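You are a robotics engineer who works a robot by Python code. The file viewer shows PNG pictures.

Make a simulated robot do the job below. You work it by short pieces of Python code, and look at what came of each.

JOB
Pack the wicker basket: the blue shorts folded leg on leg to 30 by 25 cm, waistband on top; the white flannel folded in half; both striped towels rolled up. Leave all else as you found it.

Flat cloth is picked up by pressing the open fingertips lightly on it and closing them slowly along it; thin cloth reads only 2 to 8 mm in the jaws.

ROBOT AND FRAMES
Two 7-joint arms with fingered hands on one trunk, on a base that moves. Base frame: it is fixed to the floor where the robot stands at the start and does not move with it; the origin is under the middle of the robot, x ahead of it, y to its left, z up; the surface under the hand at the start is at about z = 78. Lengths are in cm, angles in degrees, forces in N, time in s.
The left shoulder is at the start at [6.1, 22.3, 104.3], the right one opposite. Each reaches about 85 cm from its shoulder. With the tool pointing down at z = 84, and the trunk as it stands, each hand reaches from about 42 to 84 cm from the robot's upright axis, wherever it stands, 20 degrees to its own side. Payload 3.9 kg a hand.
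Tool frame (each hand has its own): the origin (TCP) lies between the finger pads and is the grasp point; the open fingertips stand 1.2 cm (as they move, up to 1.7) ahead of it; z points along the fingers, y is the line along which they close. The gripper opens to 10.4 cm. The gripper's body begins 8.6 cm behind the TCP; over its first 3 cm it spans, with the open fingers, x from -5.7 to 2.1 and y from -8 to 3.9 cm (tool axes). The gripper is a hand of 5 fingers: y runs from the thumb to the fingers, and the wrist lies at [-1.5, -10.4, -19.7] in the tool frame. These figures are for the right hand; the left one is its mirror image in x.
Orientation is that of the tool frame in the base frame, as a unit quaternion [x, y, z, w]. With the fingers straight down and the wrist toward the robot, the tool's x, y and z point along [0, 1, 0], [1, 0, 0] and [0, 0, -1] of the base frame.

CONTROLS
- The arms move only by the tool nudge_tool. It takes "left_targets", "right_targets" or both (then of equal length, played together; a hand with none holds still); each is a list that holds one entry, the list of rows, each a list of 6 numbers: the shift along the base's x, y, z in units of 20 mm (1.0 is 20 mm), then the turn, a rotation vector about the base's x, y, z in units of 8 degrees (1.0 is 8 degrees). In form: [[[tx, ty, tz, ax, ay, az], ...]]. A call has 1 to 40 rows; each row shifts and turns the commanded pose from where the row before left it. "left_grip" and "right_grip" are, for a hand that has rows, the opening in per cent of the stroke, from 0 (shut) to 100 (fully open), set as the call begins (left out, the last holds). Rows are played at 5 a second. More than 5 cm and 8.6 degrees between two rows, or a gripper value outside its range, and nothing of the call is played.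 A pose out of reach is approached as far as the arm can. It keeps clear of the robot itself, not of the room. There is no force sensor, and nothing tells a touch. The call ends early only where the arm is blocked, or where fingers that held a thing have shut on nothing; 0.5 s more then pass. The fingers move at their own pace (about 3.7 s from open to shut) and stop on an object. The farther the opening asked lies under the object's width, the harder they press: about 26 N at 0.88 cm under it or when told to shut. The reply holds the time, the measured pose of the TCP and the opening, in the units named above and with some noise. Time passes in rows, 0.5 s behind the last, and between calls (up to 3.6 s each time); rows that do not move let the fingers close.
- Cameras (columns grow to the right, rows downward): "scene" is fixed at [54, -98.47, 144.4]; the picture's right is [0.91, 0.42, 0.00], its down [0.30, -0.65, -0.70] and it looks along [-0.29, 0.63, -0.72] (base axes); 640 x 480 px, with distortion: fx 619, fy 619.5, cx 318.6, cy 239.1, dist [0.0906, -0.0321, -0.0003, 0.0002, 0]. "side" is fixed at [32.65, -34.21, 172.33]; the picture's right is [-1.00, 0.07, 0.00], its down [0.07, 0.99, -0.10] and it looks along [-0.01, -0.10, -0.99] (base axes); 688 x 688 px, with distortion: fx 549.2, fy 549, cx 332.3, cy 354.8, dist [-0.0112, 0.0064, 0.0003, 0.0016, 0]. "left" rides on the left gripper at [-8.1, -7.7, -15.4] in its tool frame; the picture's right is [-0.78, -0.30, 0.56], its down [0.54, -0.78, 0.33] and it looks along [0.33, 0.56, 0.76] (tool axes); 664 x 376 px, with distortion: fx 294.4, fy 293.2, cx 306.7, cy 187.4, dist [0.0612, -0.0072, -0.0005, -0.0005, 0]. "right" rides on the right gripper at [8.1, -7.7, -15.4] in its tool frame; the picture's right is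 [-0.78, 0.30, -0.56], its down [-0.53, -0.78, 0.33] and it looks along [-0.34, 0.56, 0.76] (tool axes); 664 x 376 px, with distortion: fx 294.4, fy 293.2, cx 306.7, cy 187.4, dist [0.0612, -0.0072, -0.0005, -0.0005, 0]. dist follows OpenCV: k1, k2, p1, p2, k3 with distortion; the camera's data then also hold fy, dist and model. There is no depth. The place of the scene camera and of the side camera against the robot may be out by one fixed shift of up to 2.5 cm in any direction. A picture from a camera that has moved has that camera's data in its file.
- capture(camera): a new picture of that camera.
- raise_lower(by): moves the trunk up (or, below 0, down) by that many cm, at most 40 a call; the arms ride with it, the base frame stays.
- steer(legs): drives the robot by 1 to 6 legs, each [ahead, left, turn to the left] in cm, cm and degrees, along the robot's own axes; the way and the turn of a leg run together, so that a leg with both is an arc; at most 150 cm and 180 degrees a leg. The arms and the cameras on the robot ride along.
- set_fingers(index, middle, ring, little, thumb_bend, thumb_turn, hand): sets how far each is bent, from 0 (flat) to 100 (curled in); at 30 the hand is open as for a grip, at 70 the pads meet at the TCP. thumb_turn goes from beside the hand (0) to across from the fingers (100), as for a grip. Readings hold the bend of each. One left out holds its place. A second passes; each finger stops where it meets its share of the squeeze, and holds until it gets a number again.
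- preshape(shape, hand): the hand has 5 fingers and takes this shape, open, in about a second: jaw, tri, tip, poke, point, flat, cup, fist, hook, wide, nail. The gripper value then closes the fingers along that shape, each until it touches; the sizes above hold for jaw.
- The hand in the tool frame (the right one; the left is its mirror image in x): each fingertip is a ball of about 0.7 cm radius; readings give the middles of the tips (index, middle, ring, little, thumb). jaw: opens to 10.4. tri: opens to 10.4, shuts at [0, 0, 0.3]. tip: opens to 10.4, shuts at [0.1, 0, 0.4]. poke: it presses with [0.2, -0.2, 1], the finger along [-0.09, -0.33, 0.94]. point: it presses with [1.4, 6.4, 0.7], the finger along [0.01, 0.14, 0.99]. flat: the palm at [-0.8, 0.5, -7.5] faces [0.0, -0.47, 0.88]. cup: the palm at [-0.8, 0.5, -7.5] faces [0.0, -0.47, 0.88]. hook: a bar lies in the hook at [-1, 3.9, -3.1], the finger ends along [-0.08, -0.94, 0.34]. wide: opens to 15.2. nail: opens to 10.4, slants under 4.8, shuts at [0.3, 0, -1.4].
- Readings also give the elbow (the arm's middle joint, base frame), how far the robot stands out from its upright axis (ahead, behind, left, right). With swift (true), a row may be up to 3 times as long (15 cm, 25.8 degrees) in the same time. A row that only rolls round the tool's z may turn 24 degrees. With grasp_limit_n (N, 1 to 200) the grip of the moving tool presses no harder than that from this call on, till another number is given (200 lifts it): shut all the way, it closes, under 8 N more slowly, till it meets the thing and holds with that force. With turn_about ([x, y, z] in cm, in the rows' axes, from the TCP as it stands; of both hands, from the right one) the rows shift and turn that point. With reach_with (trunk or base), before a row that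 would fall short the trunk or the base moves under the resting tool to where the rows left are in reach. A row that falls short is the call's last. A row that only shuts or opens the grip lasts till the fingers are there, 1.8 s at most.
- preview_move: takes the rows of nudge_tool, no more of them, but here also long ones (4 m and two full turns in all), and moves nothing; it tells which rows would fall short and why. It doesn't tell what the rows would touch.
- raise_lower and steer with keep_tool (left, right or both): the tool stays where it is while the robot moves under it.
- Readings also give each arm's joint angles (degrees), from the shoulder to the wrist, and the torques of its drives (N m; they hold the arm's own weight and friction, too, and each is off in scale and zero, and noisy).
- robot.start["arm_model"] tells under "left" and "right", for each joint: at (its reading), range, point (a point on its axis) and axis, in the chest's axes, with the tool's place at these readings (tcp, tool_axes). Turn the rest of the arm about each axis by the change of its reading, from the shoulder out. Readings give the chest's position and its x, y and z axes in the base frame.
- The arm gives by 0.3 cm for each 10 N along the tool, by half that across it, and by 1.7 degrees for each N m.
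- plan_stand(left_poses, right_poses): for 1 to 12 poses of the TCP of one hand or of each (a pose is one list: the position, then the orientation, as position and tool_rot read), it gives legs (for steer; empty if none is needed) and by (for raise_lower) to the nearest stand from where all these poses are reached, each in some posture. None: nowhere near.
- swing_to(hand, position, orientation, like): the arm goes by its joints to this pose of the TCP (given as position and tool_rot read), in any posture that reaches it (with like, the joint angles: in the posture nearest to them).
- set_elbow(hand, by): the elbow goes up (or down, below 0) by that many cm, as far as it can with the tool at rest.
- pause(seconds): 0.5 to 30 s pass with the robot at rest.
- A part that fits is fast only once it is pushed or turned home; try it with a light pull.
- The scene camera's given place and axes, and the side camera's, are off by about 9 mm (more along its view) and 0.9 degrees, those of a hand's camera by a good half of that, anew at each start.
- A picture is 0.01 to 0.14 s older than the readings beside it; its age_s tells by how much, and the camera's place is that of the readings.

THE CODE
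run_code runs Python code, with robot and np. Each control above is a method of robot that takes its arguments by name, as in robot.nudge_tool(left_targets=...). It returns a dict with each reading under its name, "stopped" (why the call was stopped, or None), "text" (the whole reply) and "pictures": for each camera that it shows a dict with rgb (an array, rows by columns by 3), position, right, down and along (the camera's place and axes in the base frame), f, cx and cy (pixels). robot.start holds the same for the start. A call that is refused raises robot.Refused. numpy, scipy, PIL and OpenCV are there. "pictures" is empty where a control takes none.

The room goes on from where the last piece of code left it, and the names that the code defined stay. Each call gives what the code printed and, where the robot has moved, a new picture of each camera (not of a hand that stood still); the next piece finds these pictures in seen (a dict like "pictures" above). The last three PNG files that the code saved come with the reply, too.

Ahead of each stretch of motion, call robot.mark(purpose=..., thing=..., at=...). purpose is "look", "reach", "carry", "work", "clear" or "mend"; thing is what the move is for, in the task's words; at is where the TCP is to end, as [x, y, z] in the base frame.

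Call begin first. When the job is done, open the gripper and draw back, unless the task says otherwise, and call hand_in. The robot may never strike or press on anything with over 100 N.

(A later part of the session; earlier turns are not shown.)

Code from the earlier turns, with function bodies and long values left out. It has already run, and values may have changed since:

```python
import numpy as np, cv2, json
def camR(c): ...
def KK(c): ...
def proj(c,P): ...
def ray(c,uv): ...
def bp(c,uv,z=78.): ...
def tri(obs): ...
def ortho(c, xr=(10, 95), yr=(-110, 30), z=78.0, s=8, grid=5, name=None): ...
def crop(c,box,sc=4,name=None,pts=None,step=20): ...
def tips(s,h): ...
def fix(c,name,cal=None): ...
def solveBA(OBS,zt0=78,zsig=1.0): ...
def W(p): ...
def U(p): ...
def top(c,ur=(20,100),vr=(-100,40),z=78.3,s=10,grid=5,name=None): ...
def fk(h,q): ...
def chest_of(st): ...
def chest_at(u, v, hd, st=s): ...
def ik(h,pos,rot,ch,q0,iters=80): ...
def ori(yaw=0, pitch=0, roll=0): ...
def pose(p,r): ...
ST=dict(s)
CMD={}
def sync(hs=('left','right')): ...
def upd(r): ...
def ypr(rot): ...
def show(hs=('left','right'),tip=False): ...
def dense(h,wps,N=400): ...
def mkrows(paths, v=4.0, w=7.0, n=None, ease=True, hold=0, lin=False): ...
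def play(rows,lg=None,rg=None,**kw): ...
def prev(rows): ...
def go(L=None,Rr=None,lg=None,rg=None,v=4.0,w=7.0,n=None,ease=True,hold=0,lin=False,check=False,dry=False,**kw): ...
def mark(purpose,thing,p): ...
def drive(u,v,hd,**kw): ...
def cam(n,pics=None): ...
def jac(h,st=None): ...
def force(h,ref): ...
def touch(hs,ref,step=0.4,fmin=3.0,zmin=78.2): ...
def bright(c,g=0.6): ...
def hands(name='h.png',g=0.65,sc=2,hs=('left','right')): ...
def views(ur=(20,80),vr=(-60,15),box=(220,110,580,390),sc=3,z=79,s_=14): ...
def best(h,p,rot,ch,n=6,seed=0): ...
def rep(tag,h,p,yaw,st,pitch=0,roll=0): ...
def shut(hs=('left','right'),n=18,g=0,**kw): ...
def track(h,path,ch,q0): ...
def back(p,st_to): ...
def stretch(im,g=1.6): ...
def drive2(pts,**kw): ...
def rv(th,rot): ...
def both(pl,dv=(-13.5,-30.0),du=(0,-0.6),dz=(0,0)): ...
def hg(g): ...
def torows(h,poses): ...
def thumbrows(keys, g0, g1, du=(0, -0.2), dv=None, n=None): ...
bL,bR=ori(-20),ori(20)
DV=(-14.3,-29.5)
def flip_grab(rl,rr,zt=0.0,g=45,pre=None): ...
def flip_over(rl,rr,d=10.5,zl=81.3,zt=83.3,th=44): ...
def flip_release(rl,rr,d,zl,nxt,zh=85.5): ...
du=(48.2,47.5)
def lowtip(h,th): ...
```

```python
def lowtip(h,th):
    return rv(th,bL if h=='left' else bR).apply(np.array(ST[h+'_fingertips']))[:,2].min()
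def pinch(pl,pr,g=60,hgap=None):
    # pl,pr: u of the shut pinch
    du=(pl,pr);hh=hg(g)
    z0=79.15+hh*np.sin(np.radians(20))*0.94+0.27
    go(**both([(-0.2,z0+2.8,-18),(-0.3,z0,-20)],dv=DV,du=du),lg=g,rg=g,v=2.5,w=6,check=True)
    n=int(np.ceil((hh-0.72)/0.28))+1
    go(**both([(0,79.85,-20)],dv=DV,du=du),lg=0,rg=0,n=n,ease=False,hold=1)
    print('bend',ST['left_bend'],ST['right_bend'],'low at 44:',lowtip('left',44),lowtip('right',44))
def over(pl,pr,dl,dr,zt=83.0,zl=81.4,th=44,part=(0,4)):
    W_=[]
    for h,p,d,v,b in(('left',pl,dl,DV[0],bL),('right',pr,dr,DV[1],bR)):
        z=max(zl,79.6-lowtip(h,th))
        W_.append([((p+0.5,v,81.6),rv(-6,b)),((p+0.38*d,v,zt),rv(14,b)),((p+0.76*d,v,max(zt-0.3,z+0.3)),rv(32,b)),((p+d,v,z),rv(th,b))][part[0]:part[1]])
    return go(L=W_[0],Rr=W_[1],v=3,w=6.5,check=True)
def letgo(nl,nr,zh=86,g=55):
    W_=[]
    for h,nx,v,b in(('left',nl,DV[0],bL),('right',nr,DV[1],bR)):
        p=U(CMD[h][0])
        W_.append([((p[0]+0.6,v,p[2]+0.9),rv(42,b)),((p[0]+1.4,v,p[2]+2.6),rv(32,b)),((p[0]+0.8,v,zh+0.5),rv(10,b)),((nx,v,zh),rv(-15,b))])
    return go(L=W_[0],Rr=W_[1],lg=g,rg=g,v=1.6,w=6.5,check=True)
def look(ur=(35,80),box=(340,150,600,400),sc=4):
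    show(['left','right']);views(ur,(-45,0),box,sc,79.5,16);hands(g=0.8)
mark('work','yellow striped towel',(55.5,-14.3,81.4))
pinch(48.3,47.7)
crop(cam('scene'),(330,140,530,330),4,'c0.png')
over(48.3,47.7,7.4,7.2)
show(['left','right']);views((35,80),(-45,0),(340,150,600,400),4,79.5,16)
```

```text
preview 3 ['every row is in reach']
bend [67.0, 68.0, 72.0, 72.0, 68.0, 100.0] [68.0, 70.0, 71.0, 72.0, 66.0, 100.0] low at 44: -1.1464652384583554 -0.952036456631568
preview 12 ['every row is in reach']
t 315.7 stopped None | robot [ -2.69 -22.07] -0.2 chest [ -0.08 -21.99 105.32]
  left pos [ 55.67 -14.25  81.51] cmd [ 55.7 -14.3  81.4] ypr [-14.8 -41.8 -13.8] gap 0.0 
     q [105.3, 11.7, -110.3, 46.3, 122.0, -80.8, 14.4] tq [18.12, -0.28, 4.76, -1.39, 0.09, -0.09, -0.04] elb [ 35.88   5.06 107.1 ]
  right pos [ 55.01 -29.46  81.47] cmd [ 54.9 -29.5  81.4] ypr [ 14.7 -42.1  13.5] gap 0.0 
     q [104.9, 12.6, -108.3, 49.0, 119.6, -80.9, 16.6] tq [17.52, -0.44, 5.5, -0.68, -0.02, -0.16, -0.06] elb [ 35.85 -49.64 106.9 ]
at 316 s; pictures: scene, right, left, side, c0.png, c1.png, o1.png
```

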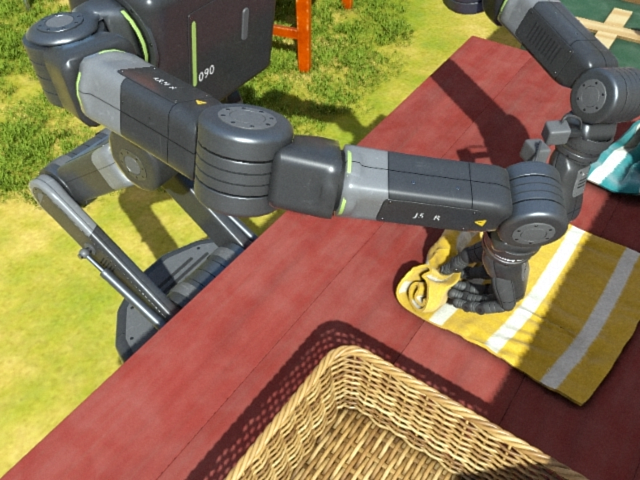

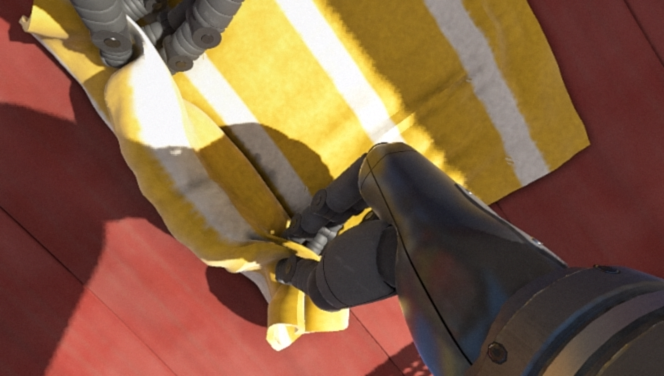

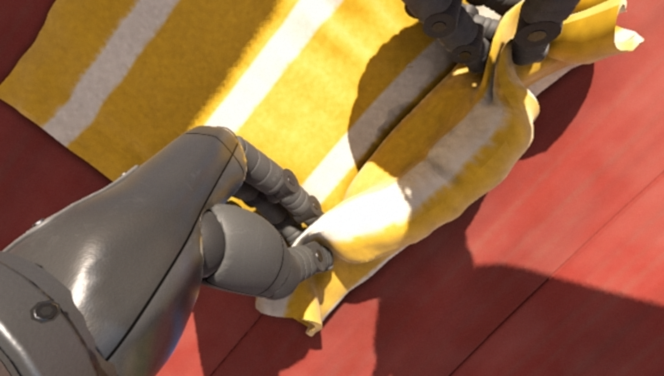

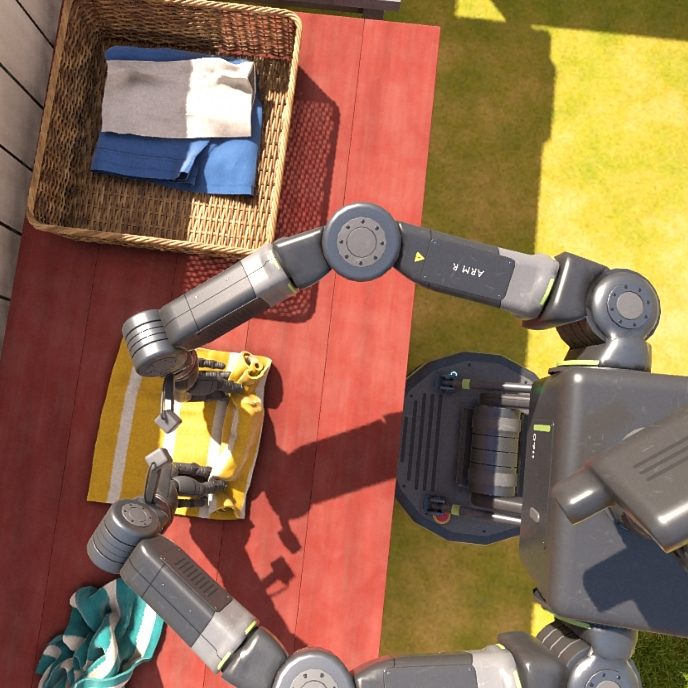

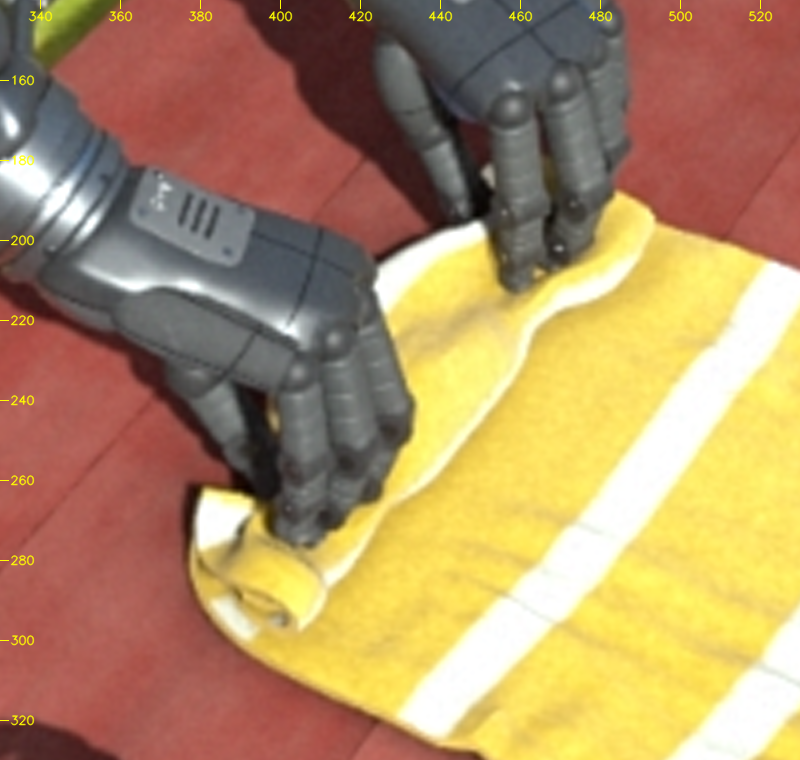

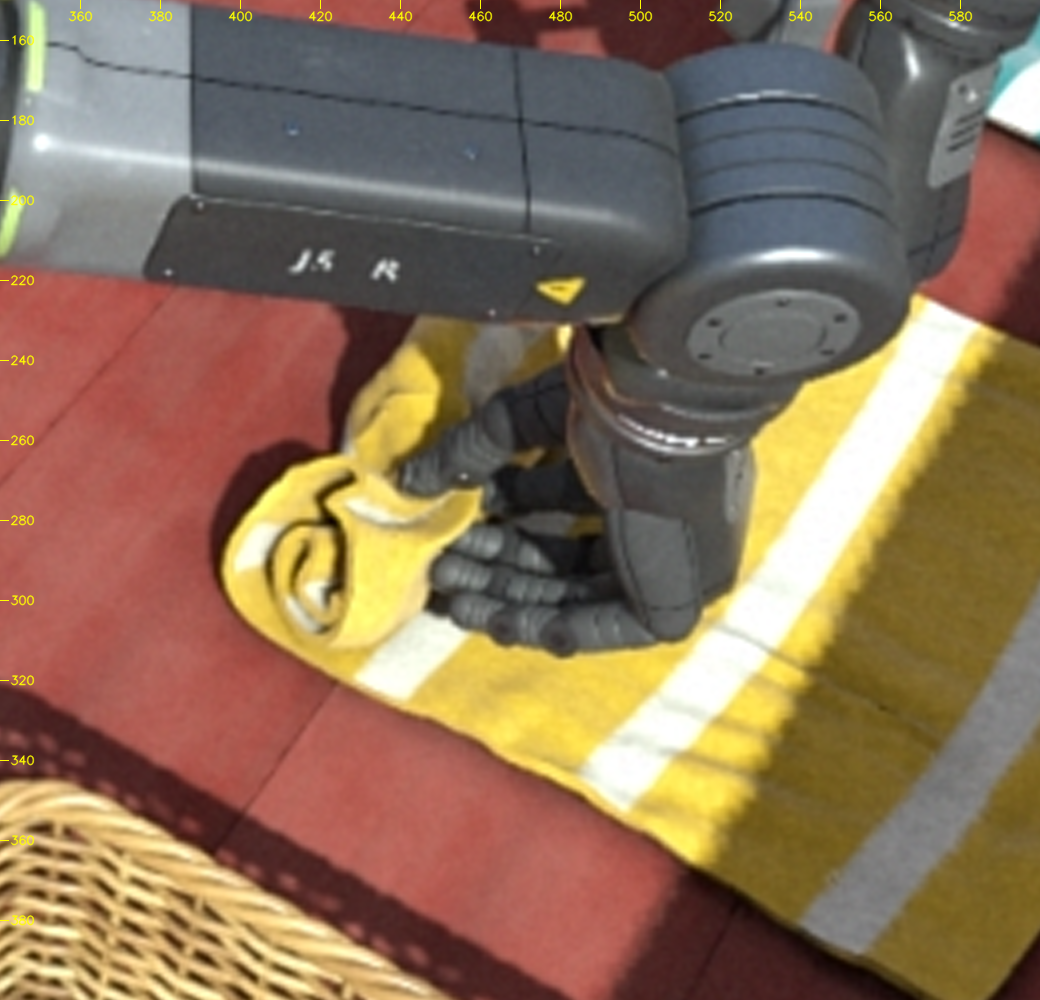

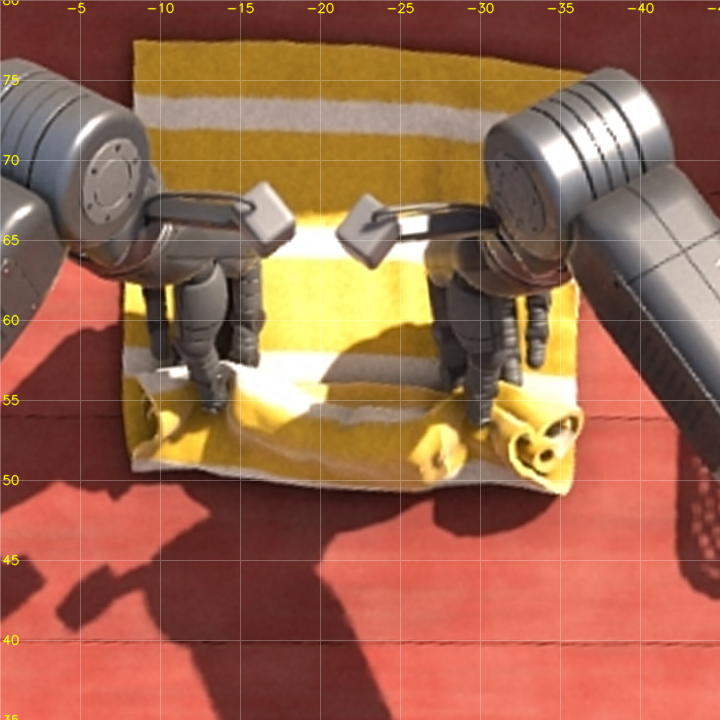

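```python
letgo(54.0,53.3,zh=86.5)
drive(7.0,-21.9,0,keep_tool='both')
look()
```

```text
preview 11 ['every row is in reach']
t 321.2 stopped None | robot [  7.07 -21.9 ] 0.2 chest [  9.51 -21.84 104.96]
  left pos [ 53.82 -14.34  86.6 ] cmd [ 53.82 -14.34  86.6 ] ypr [-19.3  14.1   4.8] gap 5.64 
     q [127.4, 35.5, -121.1, 134.5, 39.0, -64.1, 96.5] tq [12.03, -1.34, 5.85, -1.07, -0.85, -0.09, 0.01] elb [ 38.24  18.2  116.  ]
  right pos [ 53.23 -29.54  86.55] cmd [ 53.23 -29.54  86.55] ypr [19.6 14.3 -5.1] gap 5.77 
     q [128.1, 36.1, -122.0, 136.1, 38.4, -64.6, 97.1] tq [10.88, -1.03, 6.08, -0.4, -1.18, -0.14, -0.02] elb [ 38.21 -61.92 116.2 ]
at 321 s; pictures: scene, right, left, side, c1.png, o1.png, h.png
```

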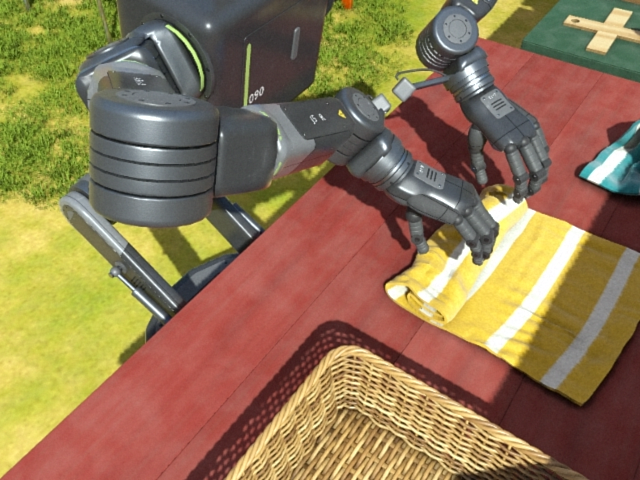

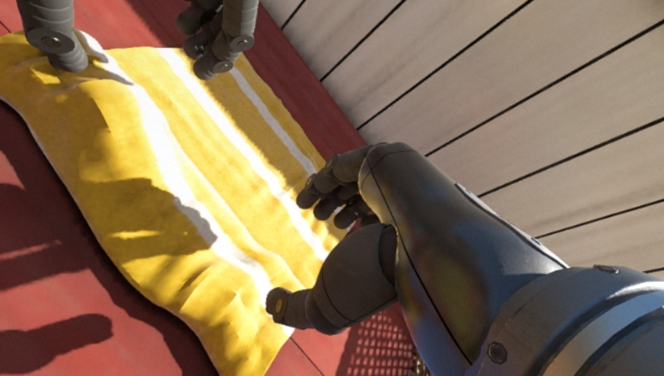

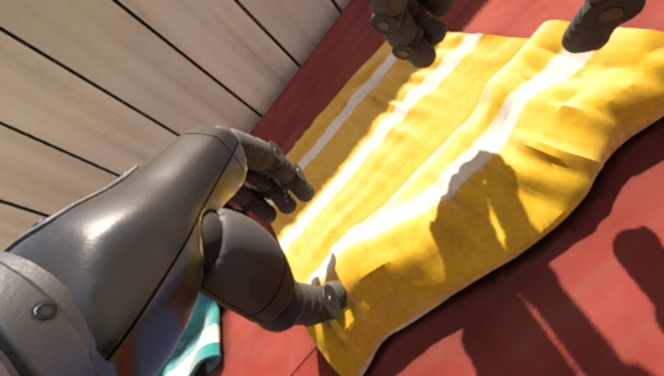

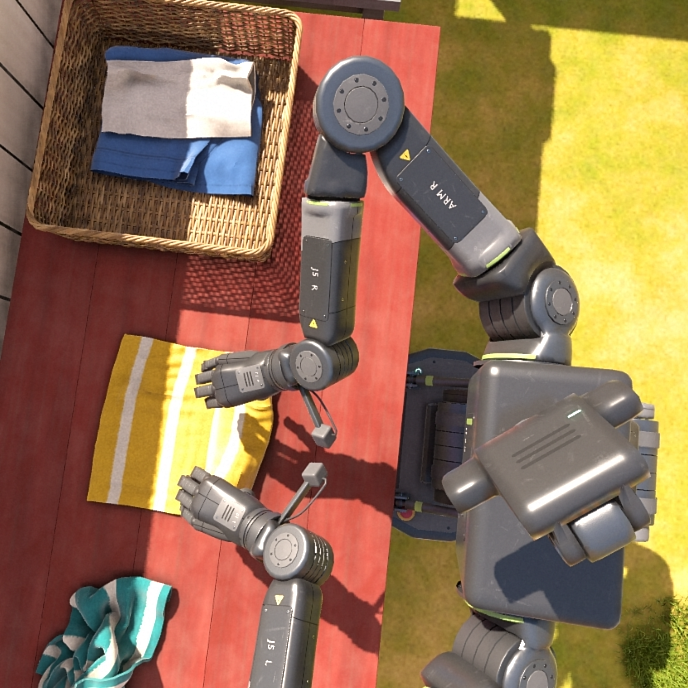

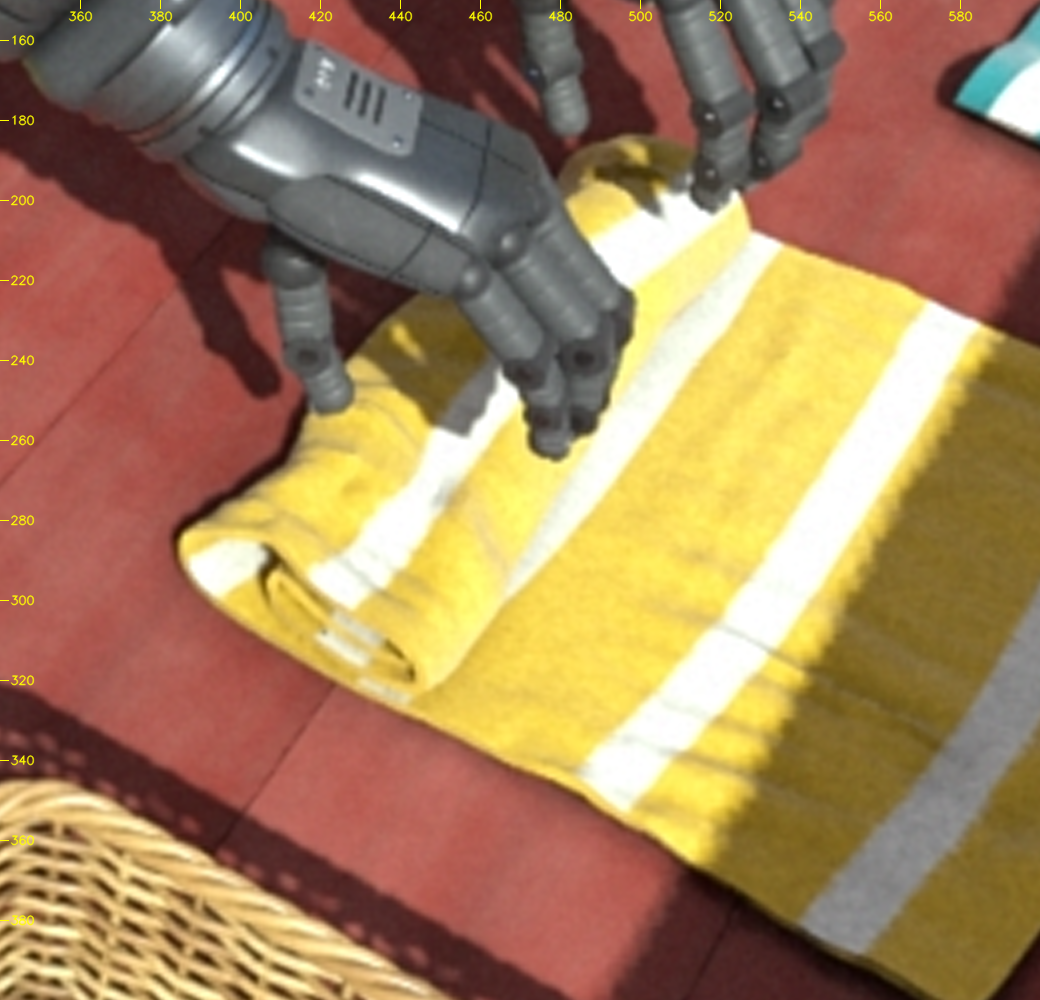

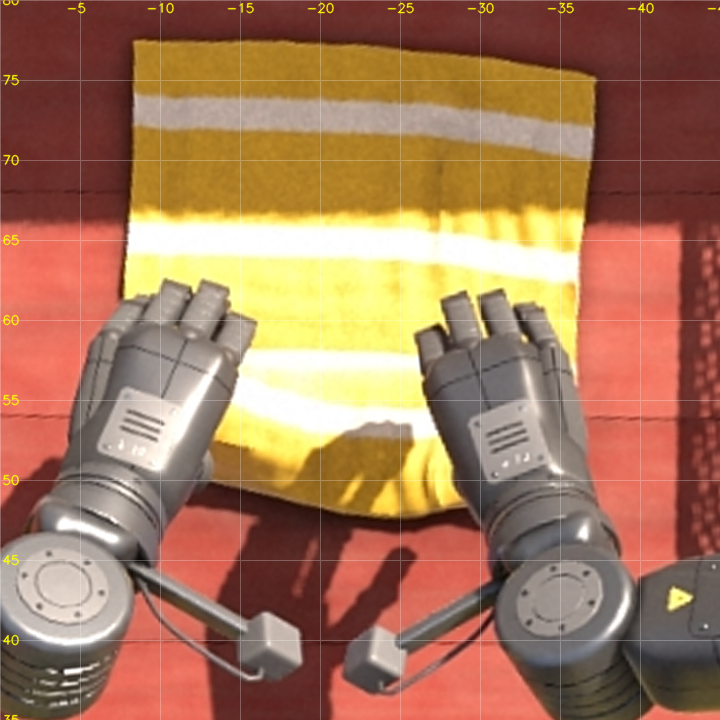

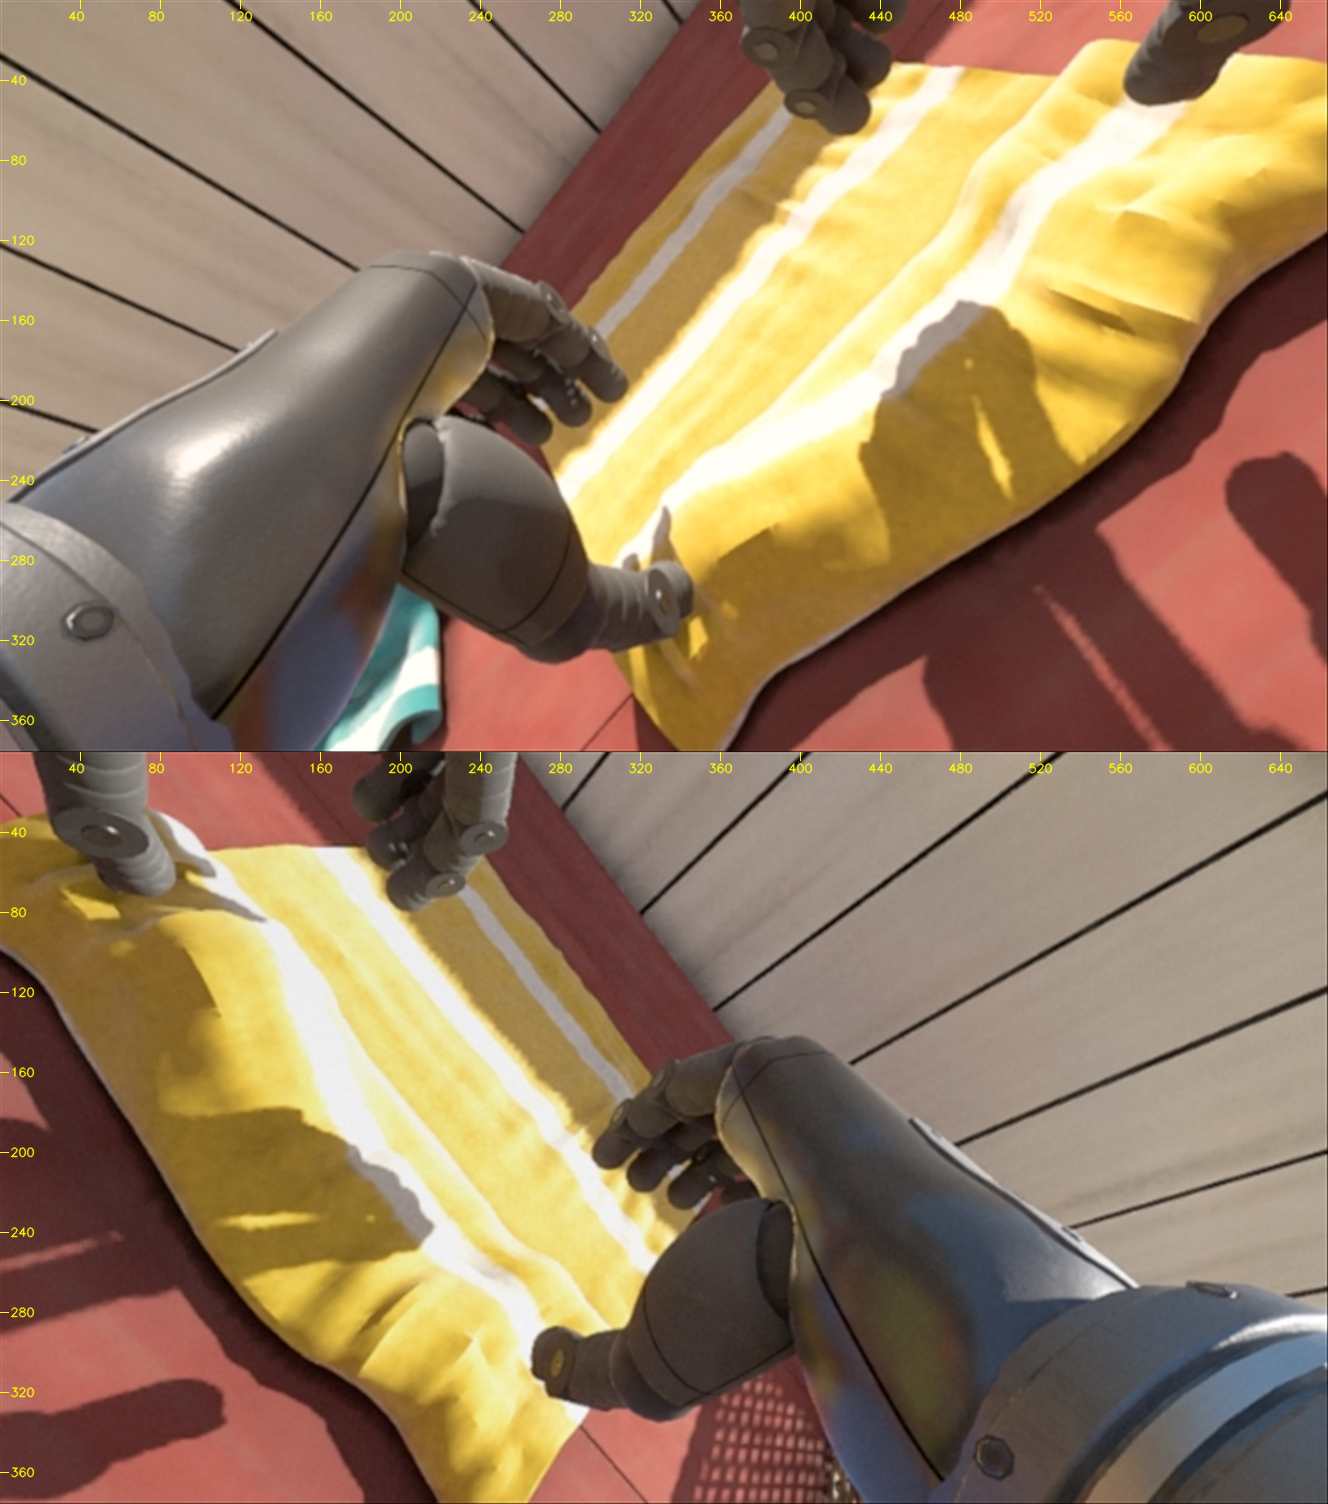

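```python
du=(53.4,52.4)
mark('work','yellow striped towel',(57.9,-14.3,81.5))
go(**both([(0,83.5,-10),(0,80.35,-7)],dv=DV,du=du),lg=42,rg=42,v=2,w=5,check=True)
go(**both([(0,80.2,-10)],dv=DV,du=du),lg=0,rg=0,n=9,ease=False,hold=1)
show(['left','right'],True)
crop(cam('scene'),(340,150,600,400),4,'c0.png')
go(**both([(-0.8,82.3,-2),(-1.9,83.9,12)],dv=DV,du=du),v=2,w=6,check=True)
show(['left','right'],True)
crop(cam('scene'),(340,150,600,400),4,'c1.png');hands(g=0.8)
```

```text
preview 4 ['every row is in reach']
t 325.0 stopped None | robot [  7.07 -21.9 ] 0.2 chest [  9.48 -21.87 104.96]
  left pos [ 53.41 -14.49  80.44] cmd [ 53.4 -14.3  80.2] ypr [-19.9   9.6   3.4] gap 0.37 
     q [119.2, 33.8, -124.1, 131.2, 33.6, -62.1, 98.3] tq [10.58, -0.65, 2.97, 0.06, 0.32, -0.52, -0.13] elb [ 40.11  17.43 112.4 ]
     tips [[-0.16, 0.92, 0.39], [1.23, 0.62, 0.35], [2.79, 0.17, 0.02], [4.37, 0.32, -1.29], [-0.13, -1.19, 0.19]] bend [67.0, 70.0, 71.0, 71.0, 64.0, 100.0] 
     tipsW [[54.3, -15.0, 80.2], [54.5, -13.5, 80.3], [54.5, -11.9, 80.6], [55.0, -10.5, 82.0], [52.3, -14.2, 80.0]]
  right pos [ 52.43 -29.45  80.32] cmd [ 52.4 -29.5  80.2] ypr [20.   9.5 -3.4] gap 0.19 
     q [119.5, 34.4, -124.8, 133.3, 32.9, -63.4, 99.5] tq [10.37, -0.44, 4.35, 0.84, -0.05, -0.27, -0.04] elb [ 40.2  -61.15 112.5 ]
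     tips [[0.53, 1.23, 0.54], [-1.0, 0.98, 0.47], [-2.79, 0.55, 0.08], [-4.3, 0.38, -1.22], [0.07, -1.15, 0.31]] bend [65.0, 67.0, 70.0, 71.0, 68.0, 100.0] 
     tipsW [[53.5, -28.5, 80.0], [53.8, -30.0, 80.1], [53.9, -31.9, 80.5], [54.0, -33.4, 81.8], [51.4, -29.8, 79.8]]
preview 5 ['every row is in reach']
t 327.7 stopped None | robot [  7.07 -21.9 ] 0.2 chest [  9.59 -21.84 104.9 ]
  left pos [ 51.53 -14.33  83.8 ] cmd [ 51.5 -14.3  83.9] ypr [-19.6 -11.1  -3.8] gap 0.0 
     q [129.7, 33.6, -122.3, 121.4, 78.5, -50.9, 72.8] tq [12.75, -0.54, 6.41, -1.33, -0.39, 0.25, 0.06] elb [ 38.31  17.3  117.2 ]
     tips [[-0.78, 0.69, 0.48], [0.83, 0.11, 0.37], [2.81, 0.1, 0.01], [4.32, 0.18, -1.2], [-0.52, -1.4, 0.3]] bend [67.0, 71.0, 72.0, 72.0, 66.0, 99.0] 
     tipsW [[51.8, -15.3, 83.2], [51.8, -13.6, 83.4], [52.6, -11.7, 83.6], [53.4, -10.3, 84.7], [50.0, -14.3, 83.8]]
  right pos [ 50.48 -29.48  83.85] cmd [ 50.5 -29.5  83.9] ypr [ 19.9 -11.3   4. ] gap 0.0 
     q [130.6, 34.5, -122.7, 123.7, 78.0, -51.3, 74.1] tq [12.36, -1.51, 6.77, -0.42, -0.6, 0.07, 0.1] elb [ 38.08 -61.23 117.4 ]
     tips [[0.57, 0.98, 0.51], [-1.22, 0.71, 0.43], [-2.71, 0.23, 0.08], [-4.29, 0.19, -1.21], [0.07, -1.15, 0.31]] bend [66.0, 70.0, 71.0, 72.0, 68.0, 100.0] 
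     tipsW [[51.1, -28.6, 83.2], [51.5, -30.4, 83.2], [51.6, -31.9, 83.5], [52.4, -33.4, 84.7], [49.3, -29.8, 83.8]]
at 328 s; pictures: scene, right, left, side, c0.png, c1.png, h.png
```

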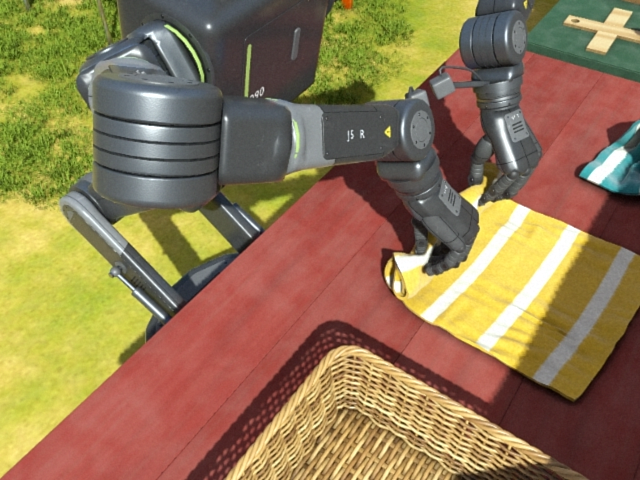

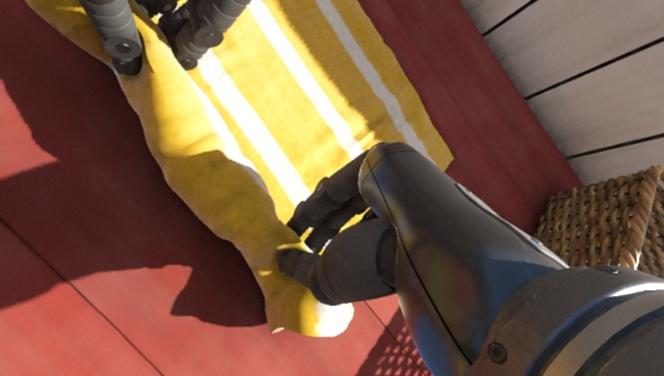

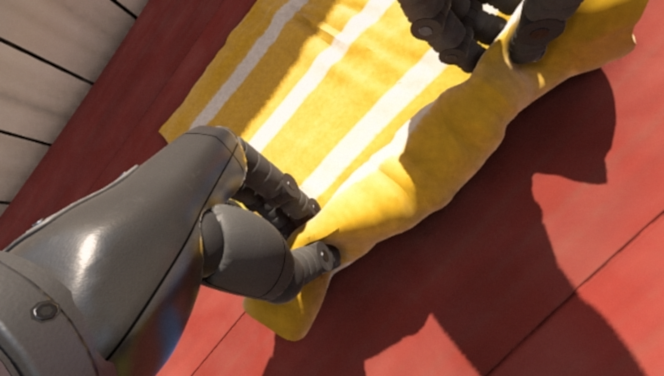

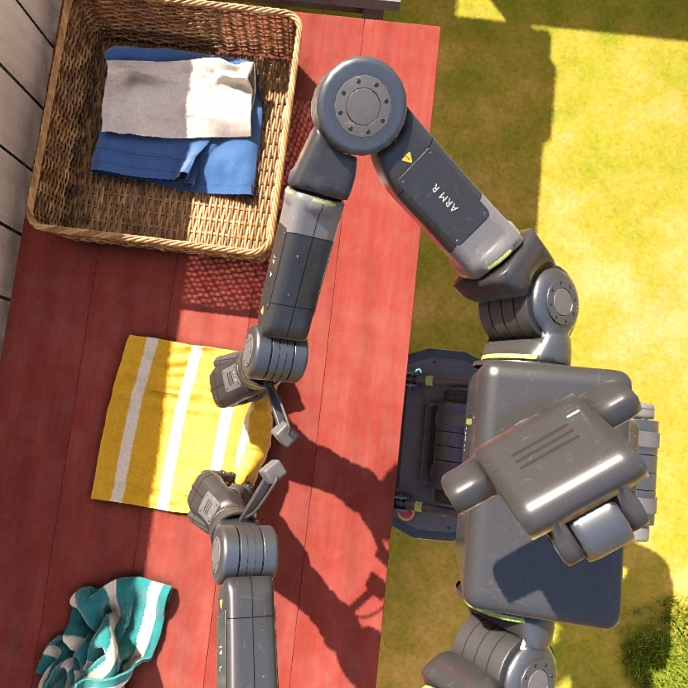

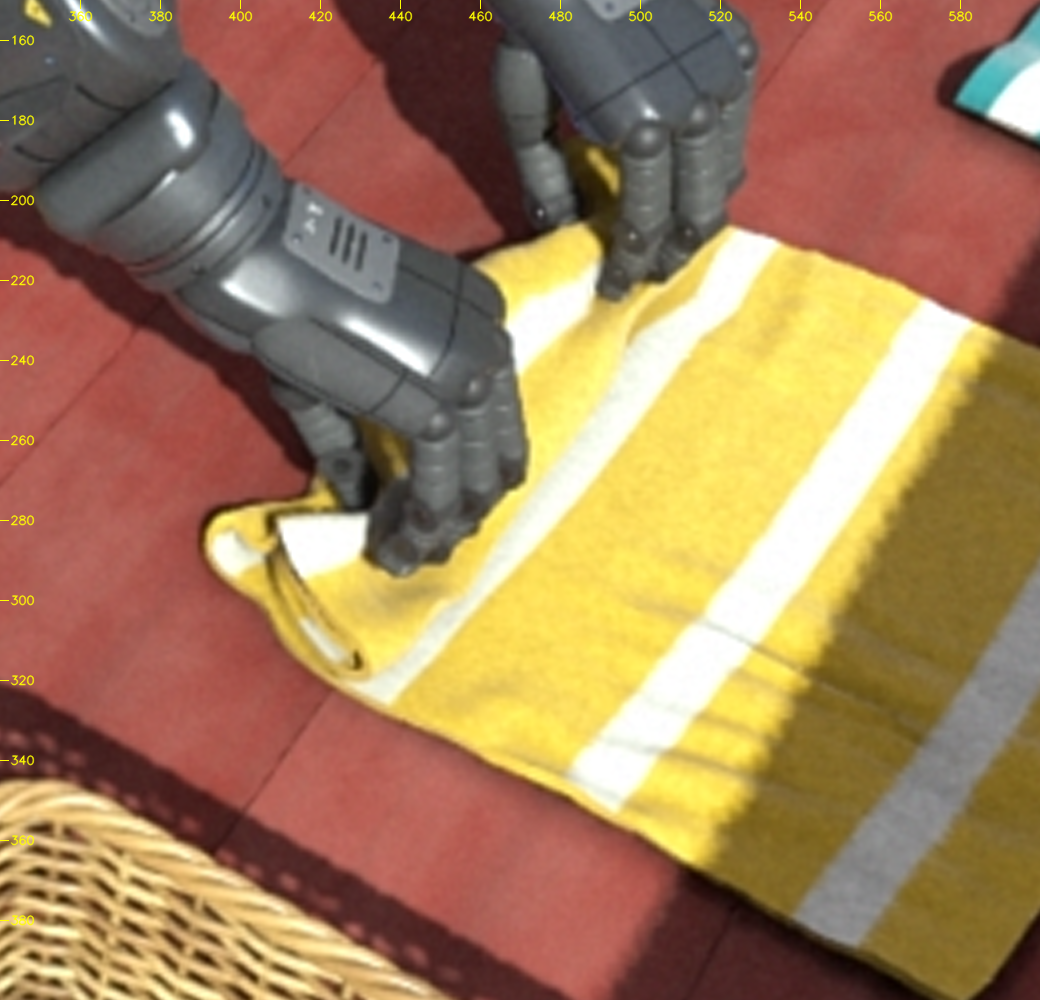

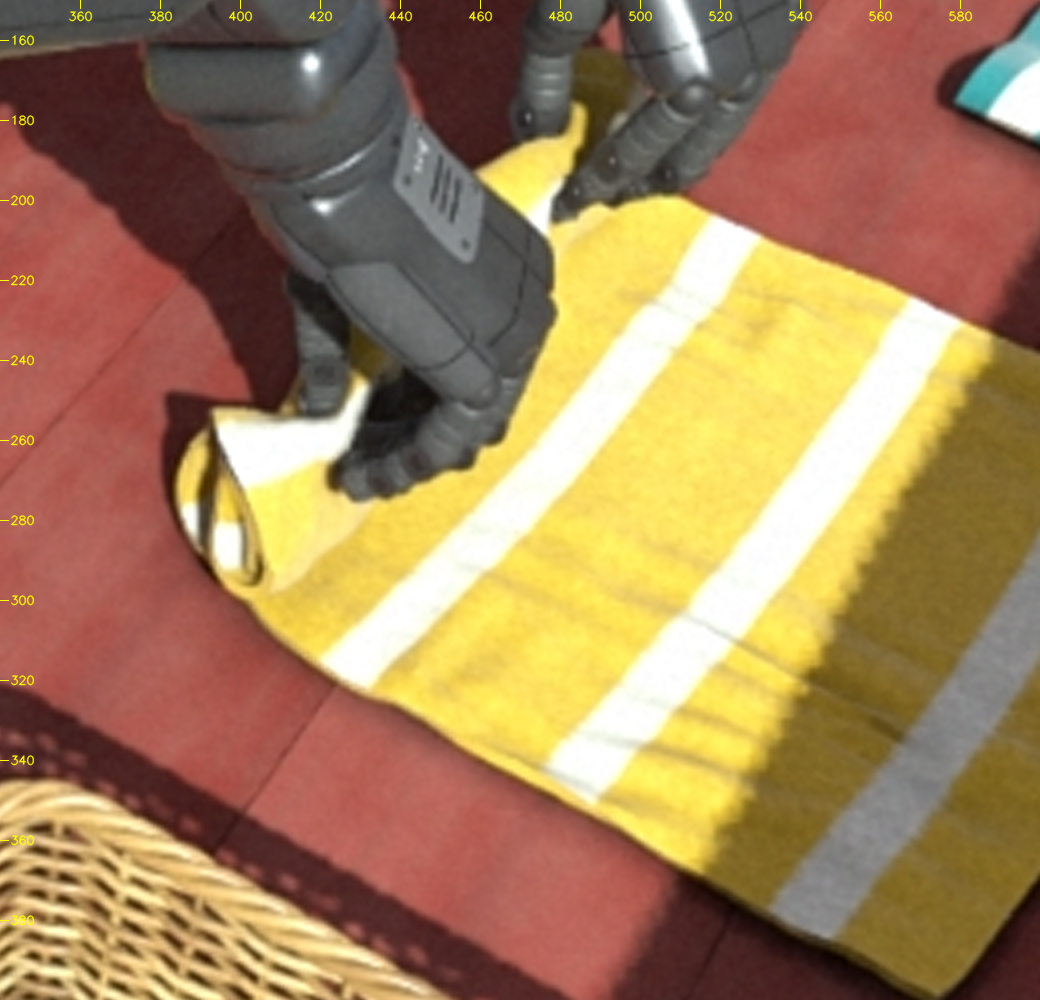

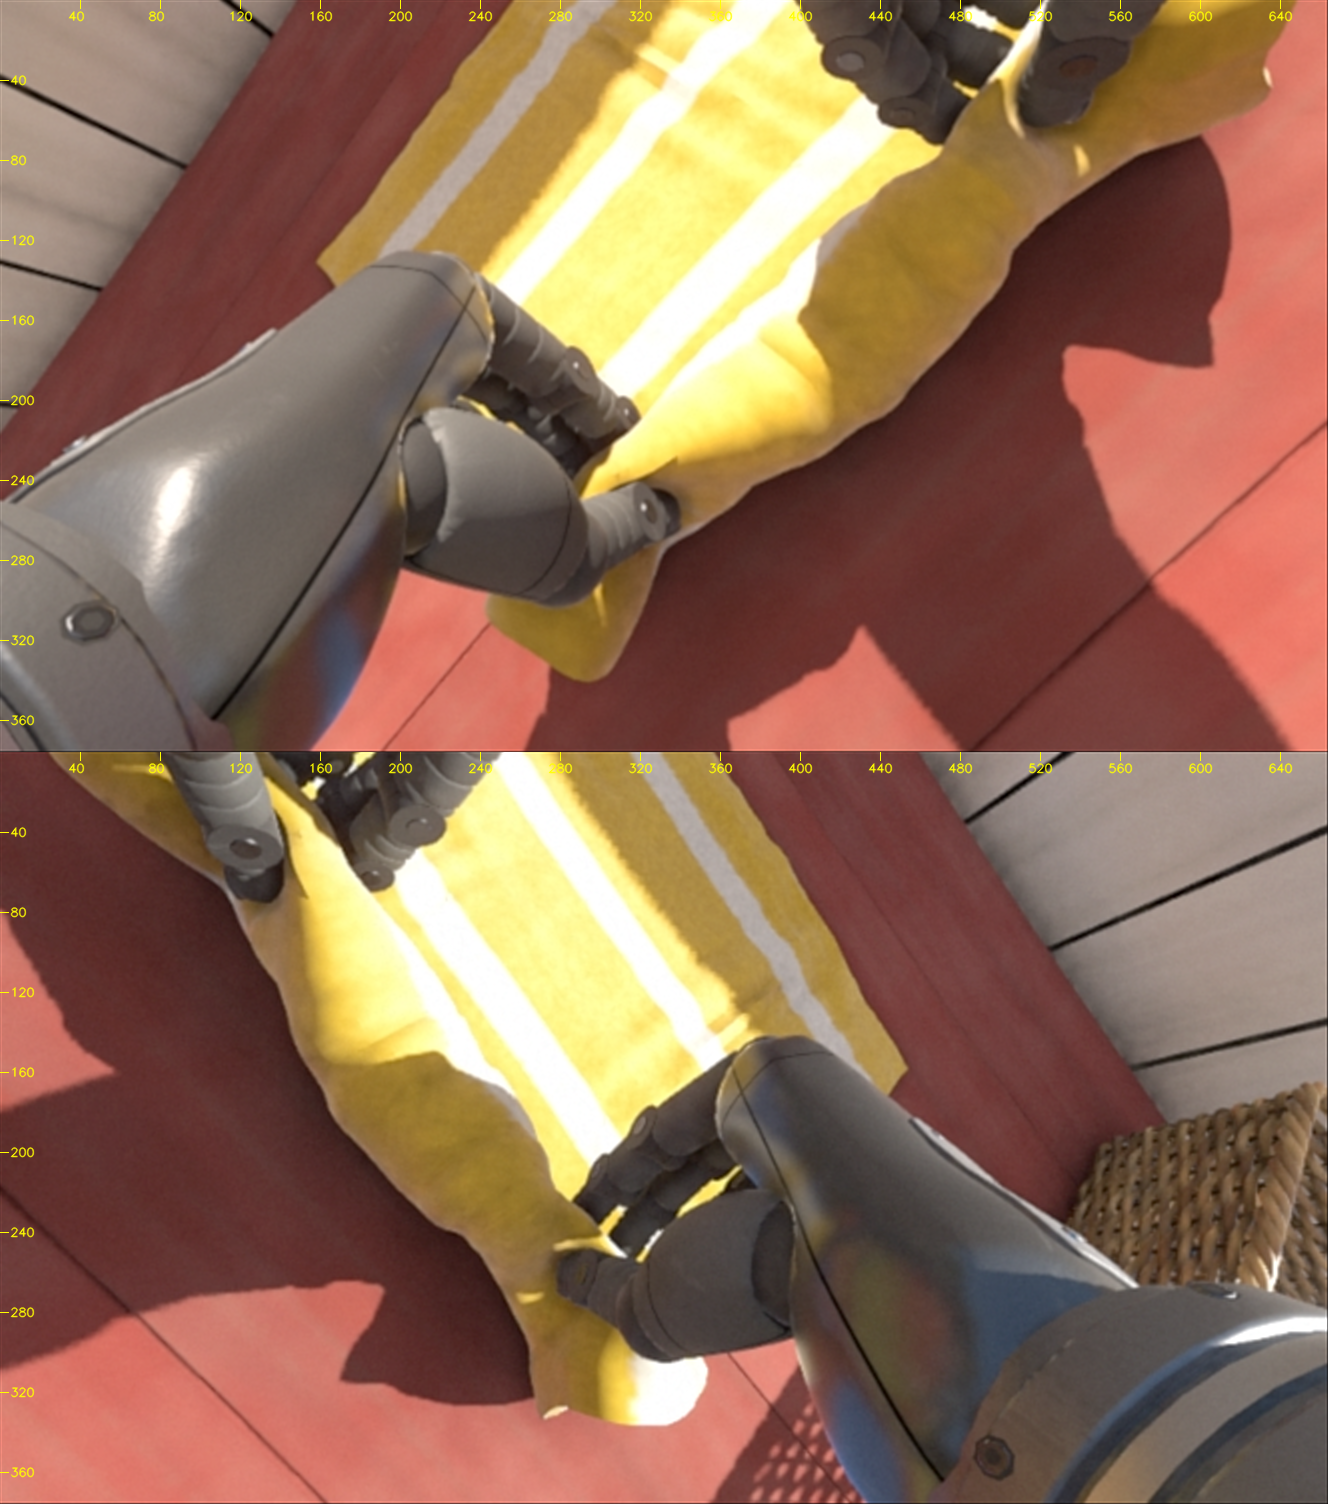

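```python
go(**both([(-0.6,83.2,22),(1.4,82.5,35),(2.7,81.5,44)],dv=DV,du=du),v=2,w=6,check=True)
crop(cam('scene'),(340,150,600,400),4,'c0.png')
letgo(53.3,52.3,zh=86.3,g=45)
look()
```

```text
preview 7 ['every row is in reach']
preview 11 ['every row is in reach']
t 332.4 stopped None | robot [  7.07 -21.9 ] 0.2 chest [  9.55 -21.84 104.92]
  left pos [ 53.37 -14.33  86.23] cmd [ 53.3 -14.3  86.3] ypr [-19.1  14.5   5.2] gap 4.71 
     q [130.0, 33.5, -124.6, 135.6, 37.4, -63.5, 100.5] tq [11.7, -1.31, 5.7, -0.74, -0.96, -0.35, 0.1] elb [ 38.21  17.28 117.3 ]
  right pos [ 52.23 -29.46  86.28] cmd [ 52.3 -29.5  86.3] ypr [19.3 14.1 -5. ] gap 4.77 
     q [130.4, 34.2, -124.5, 138.0, 37.6, -65.0, 101.4] tq [11.18, -1.47, 6.08, -0.44, -0.99, -0.19, -0.01] elb [ 38.26 -61.1  117.4 ]
at 332 s; pictures: scene, right, left, side, c1.png, o1.png, h.png
```

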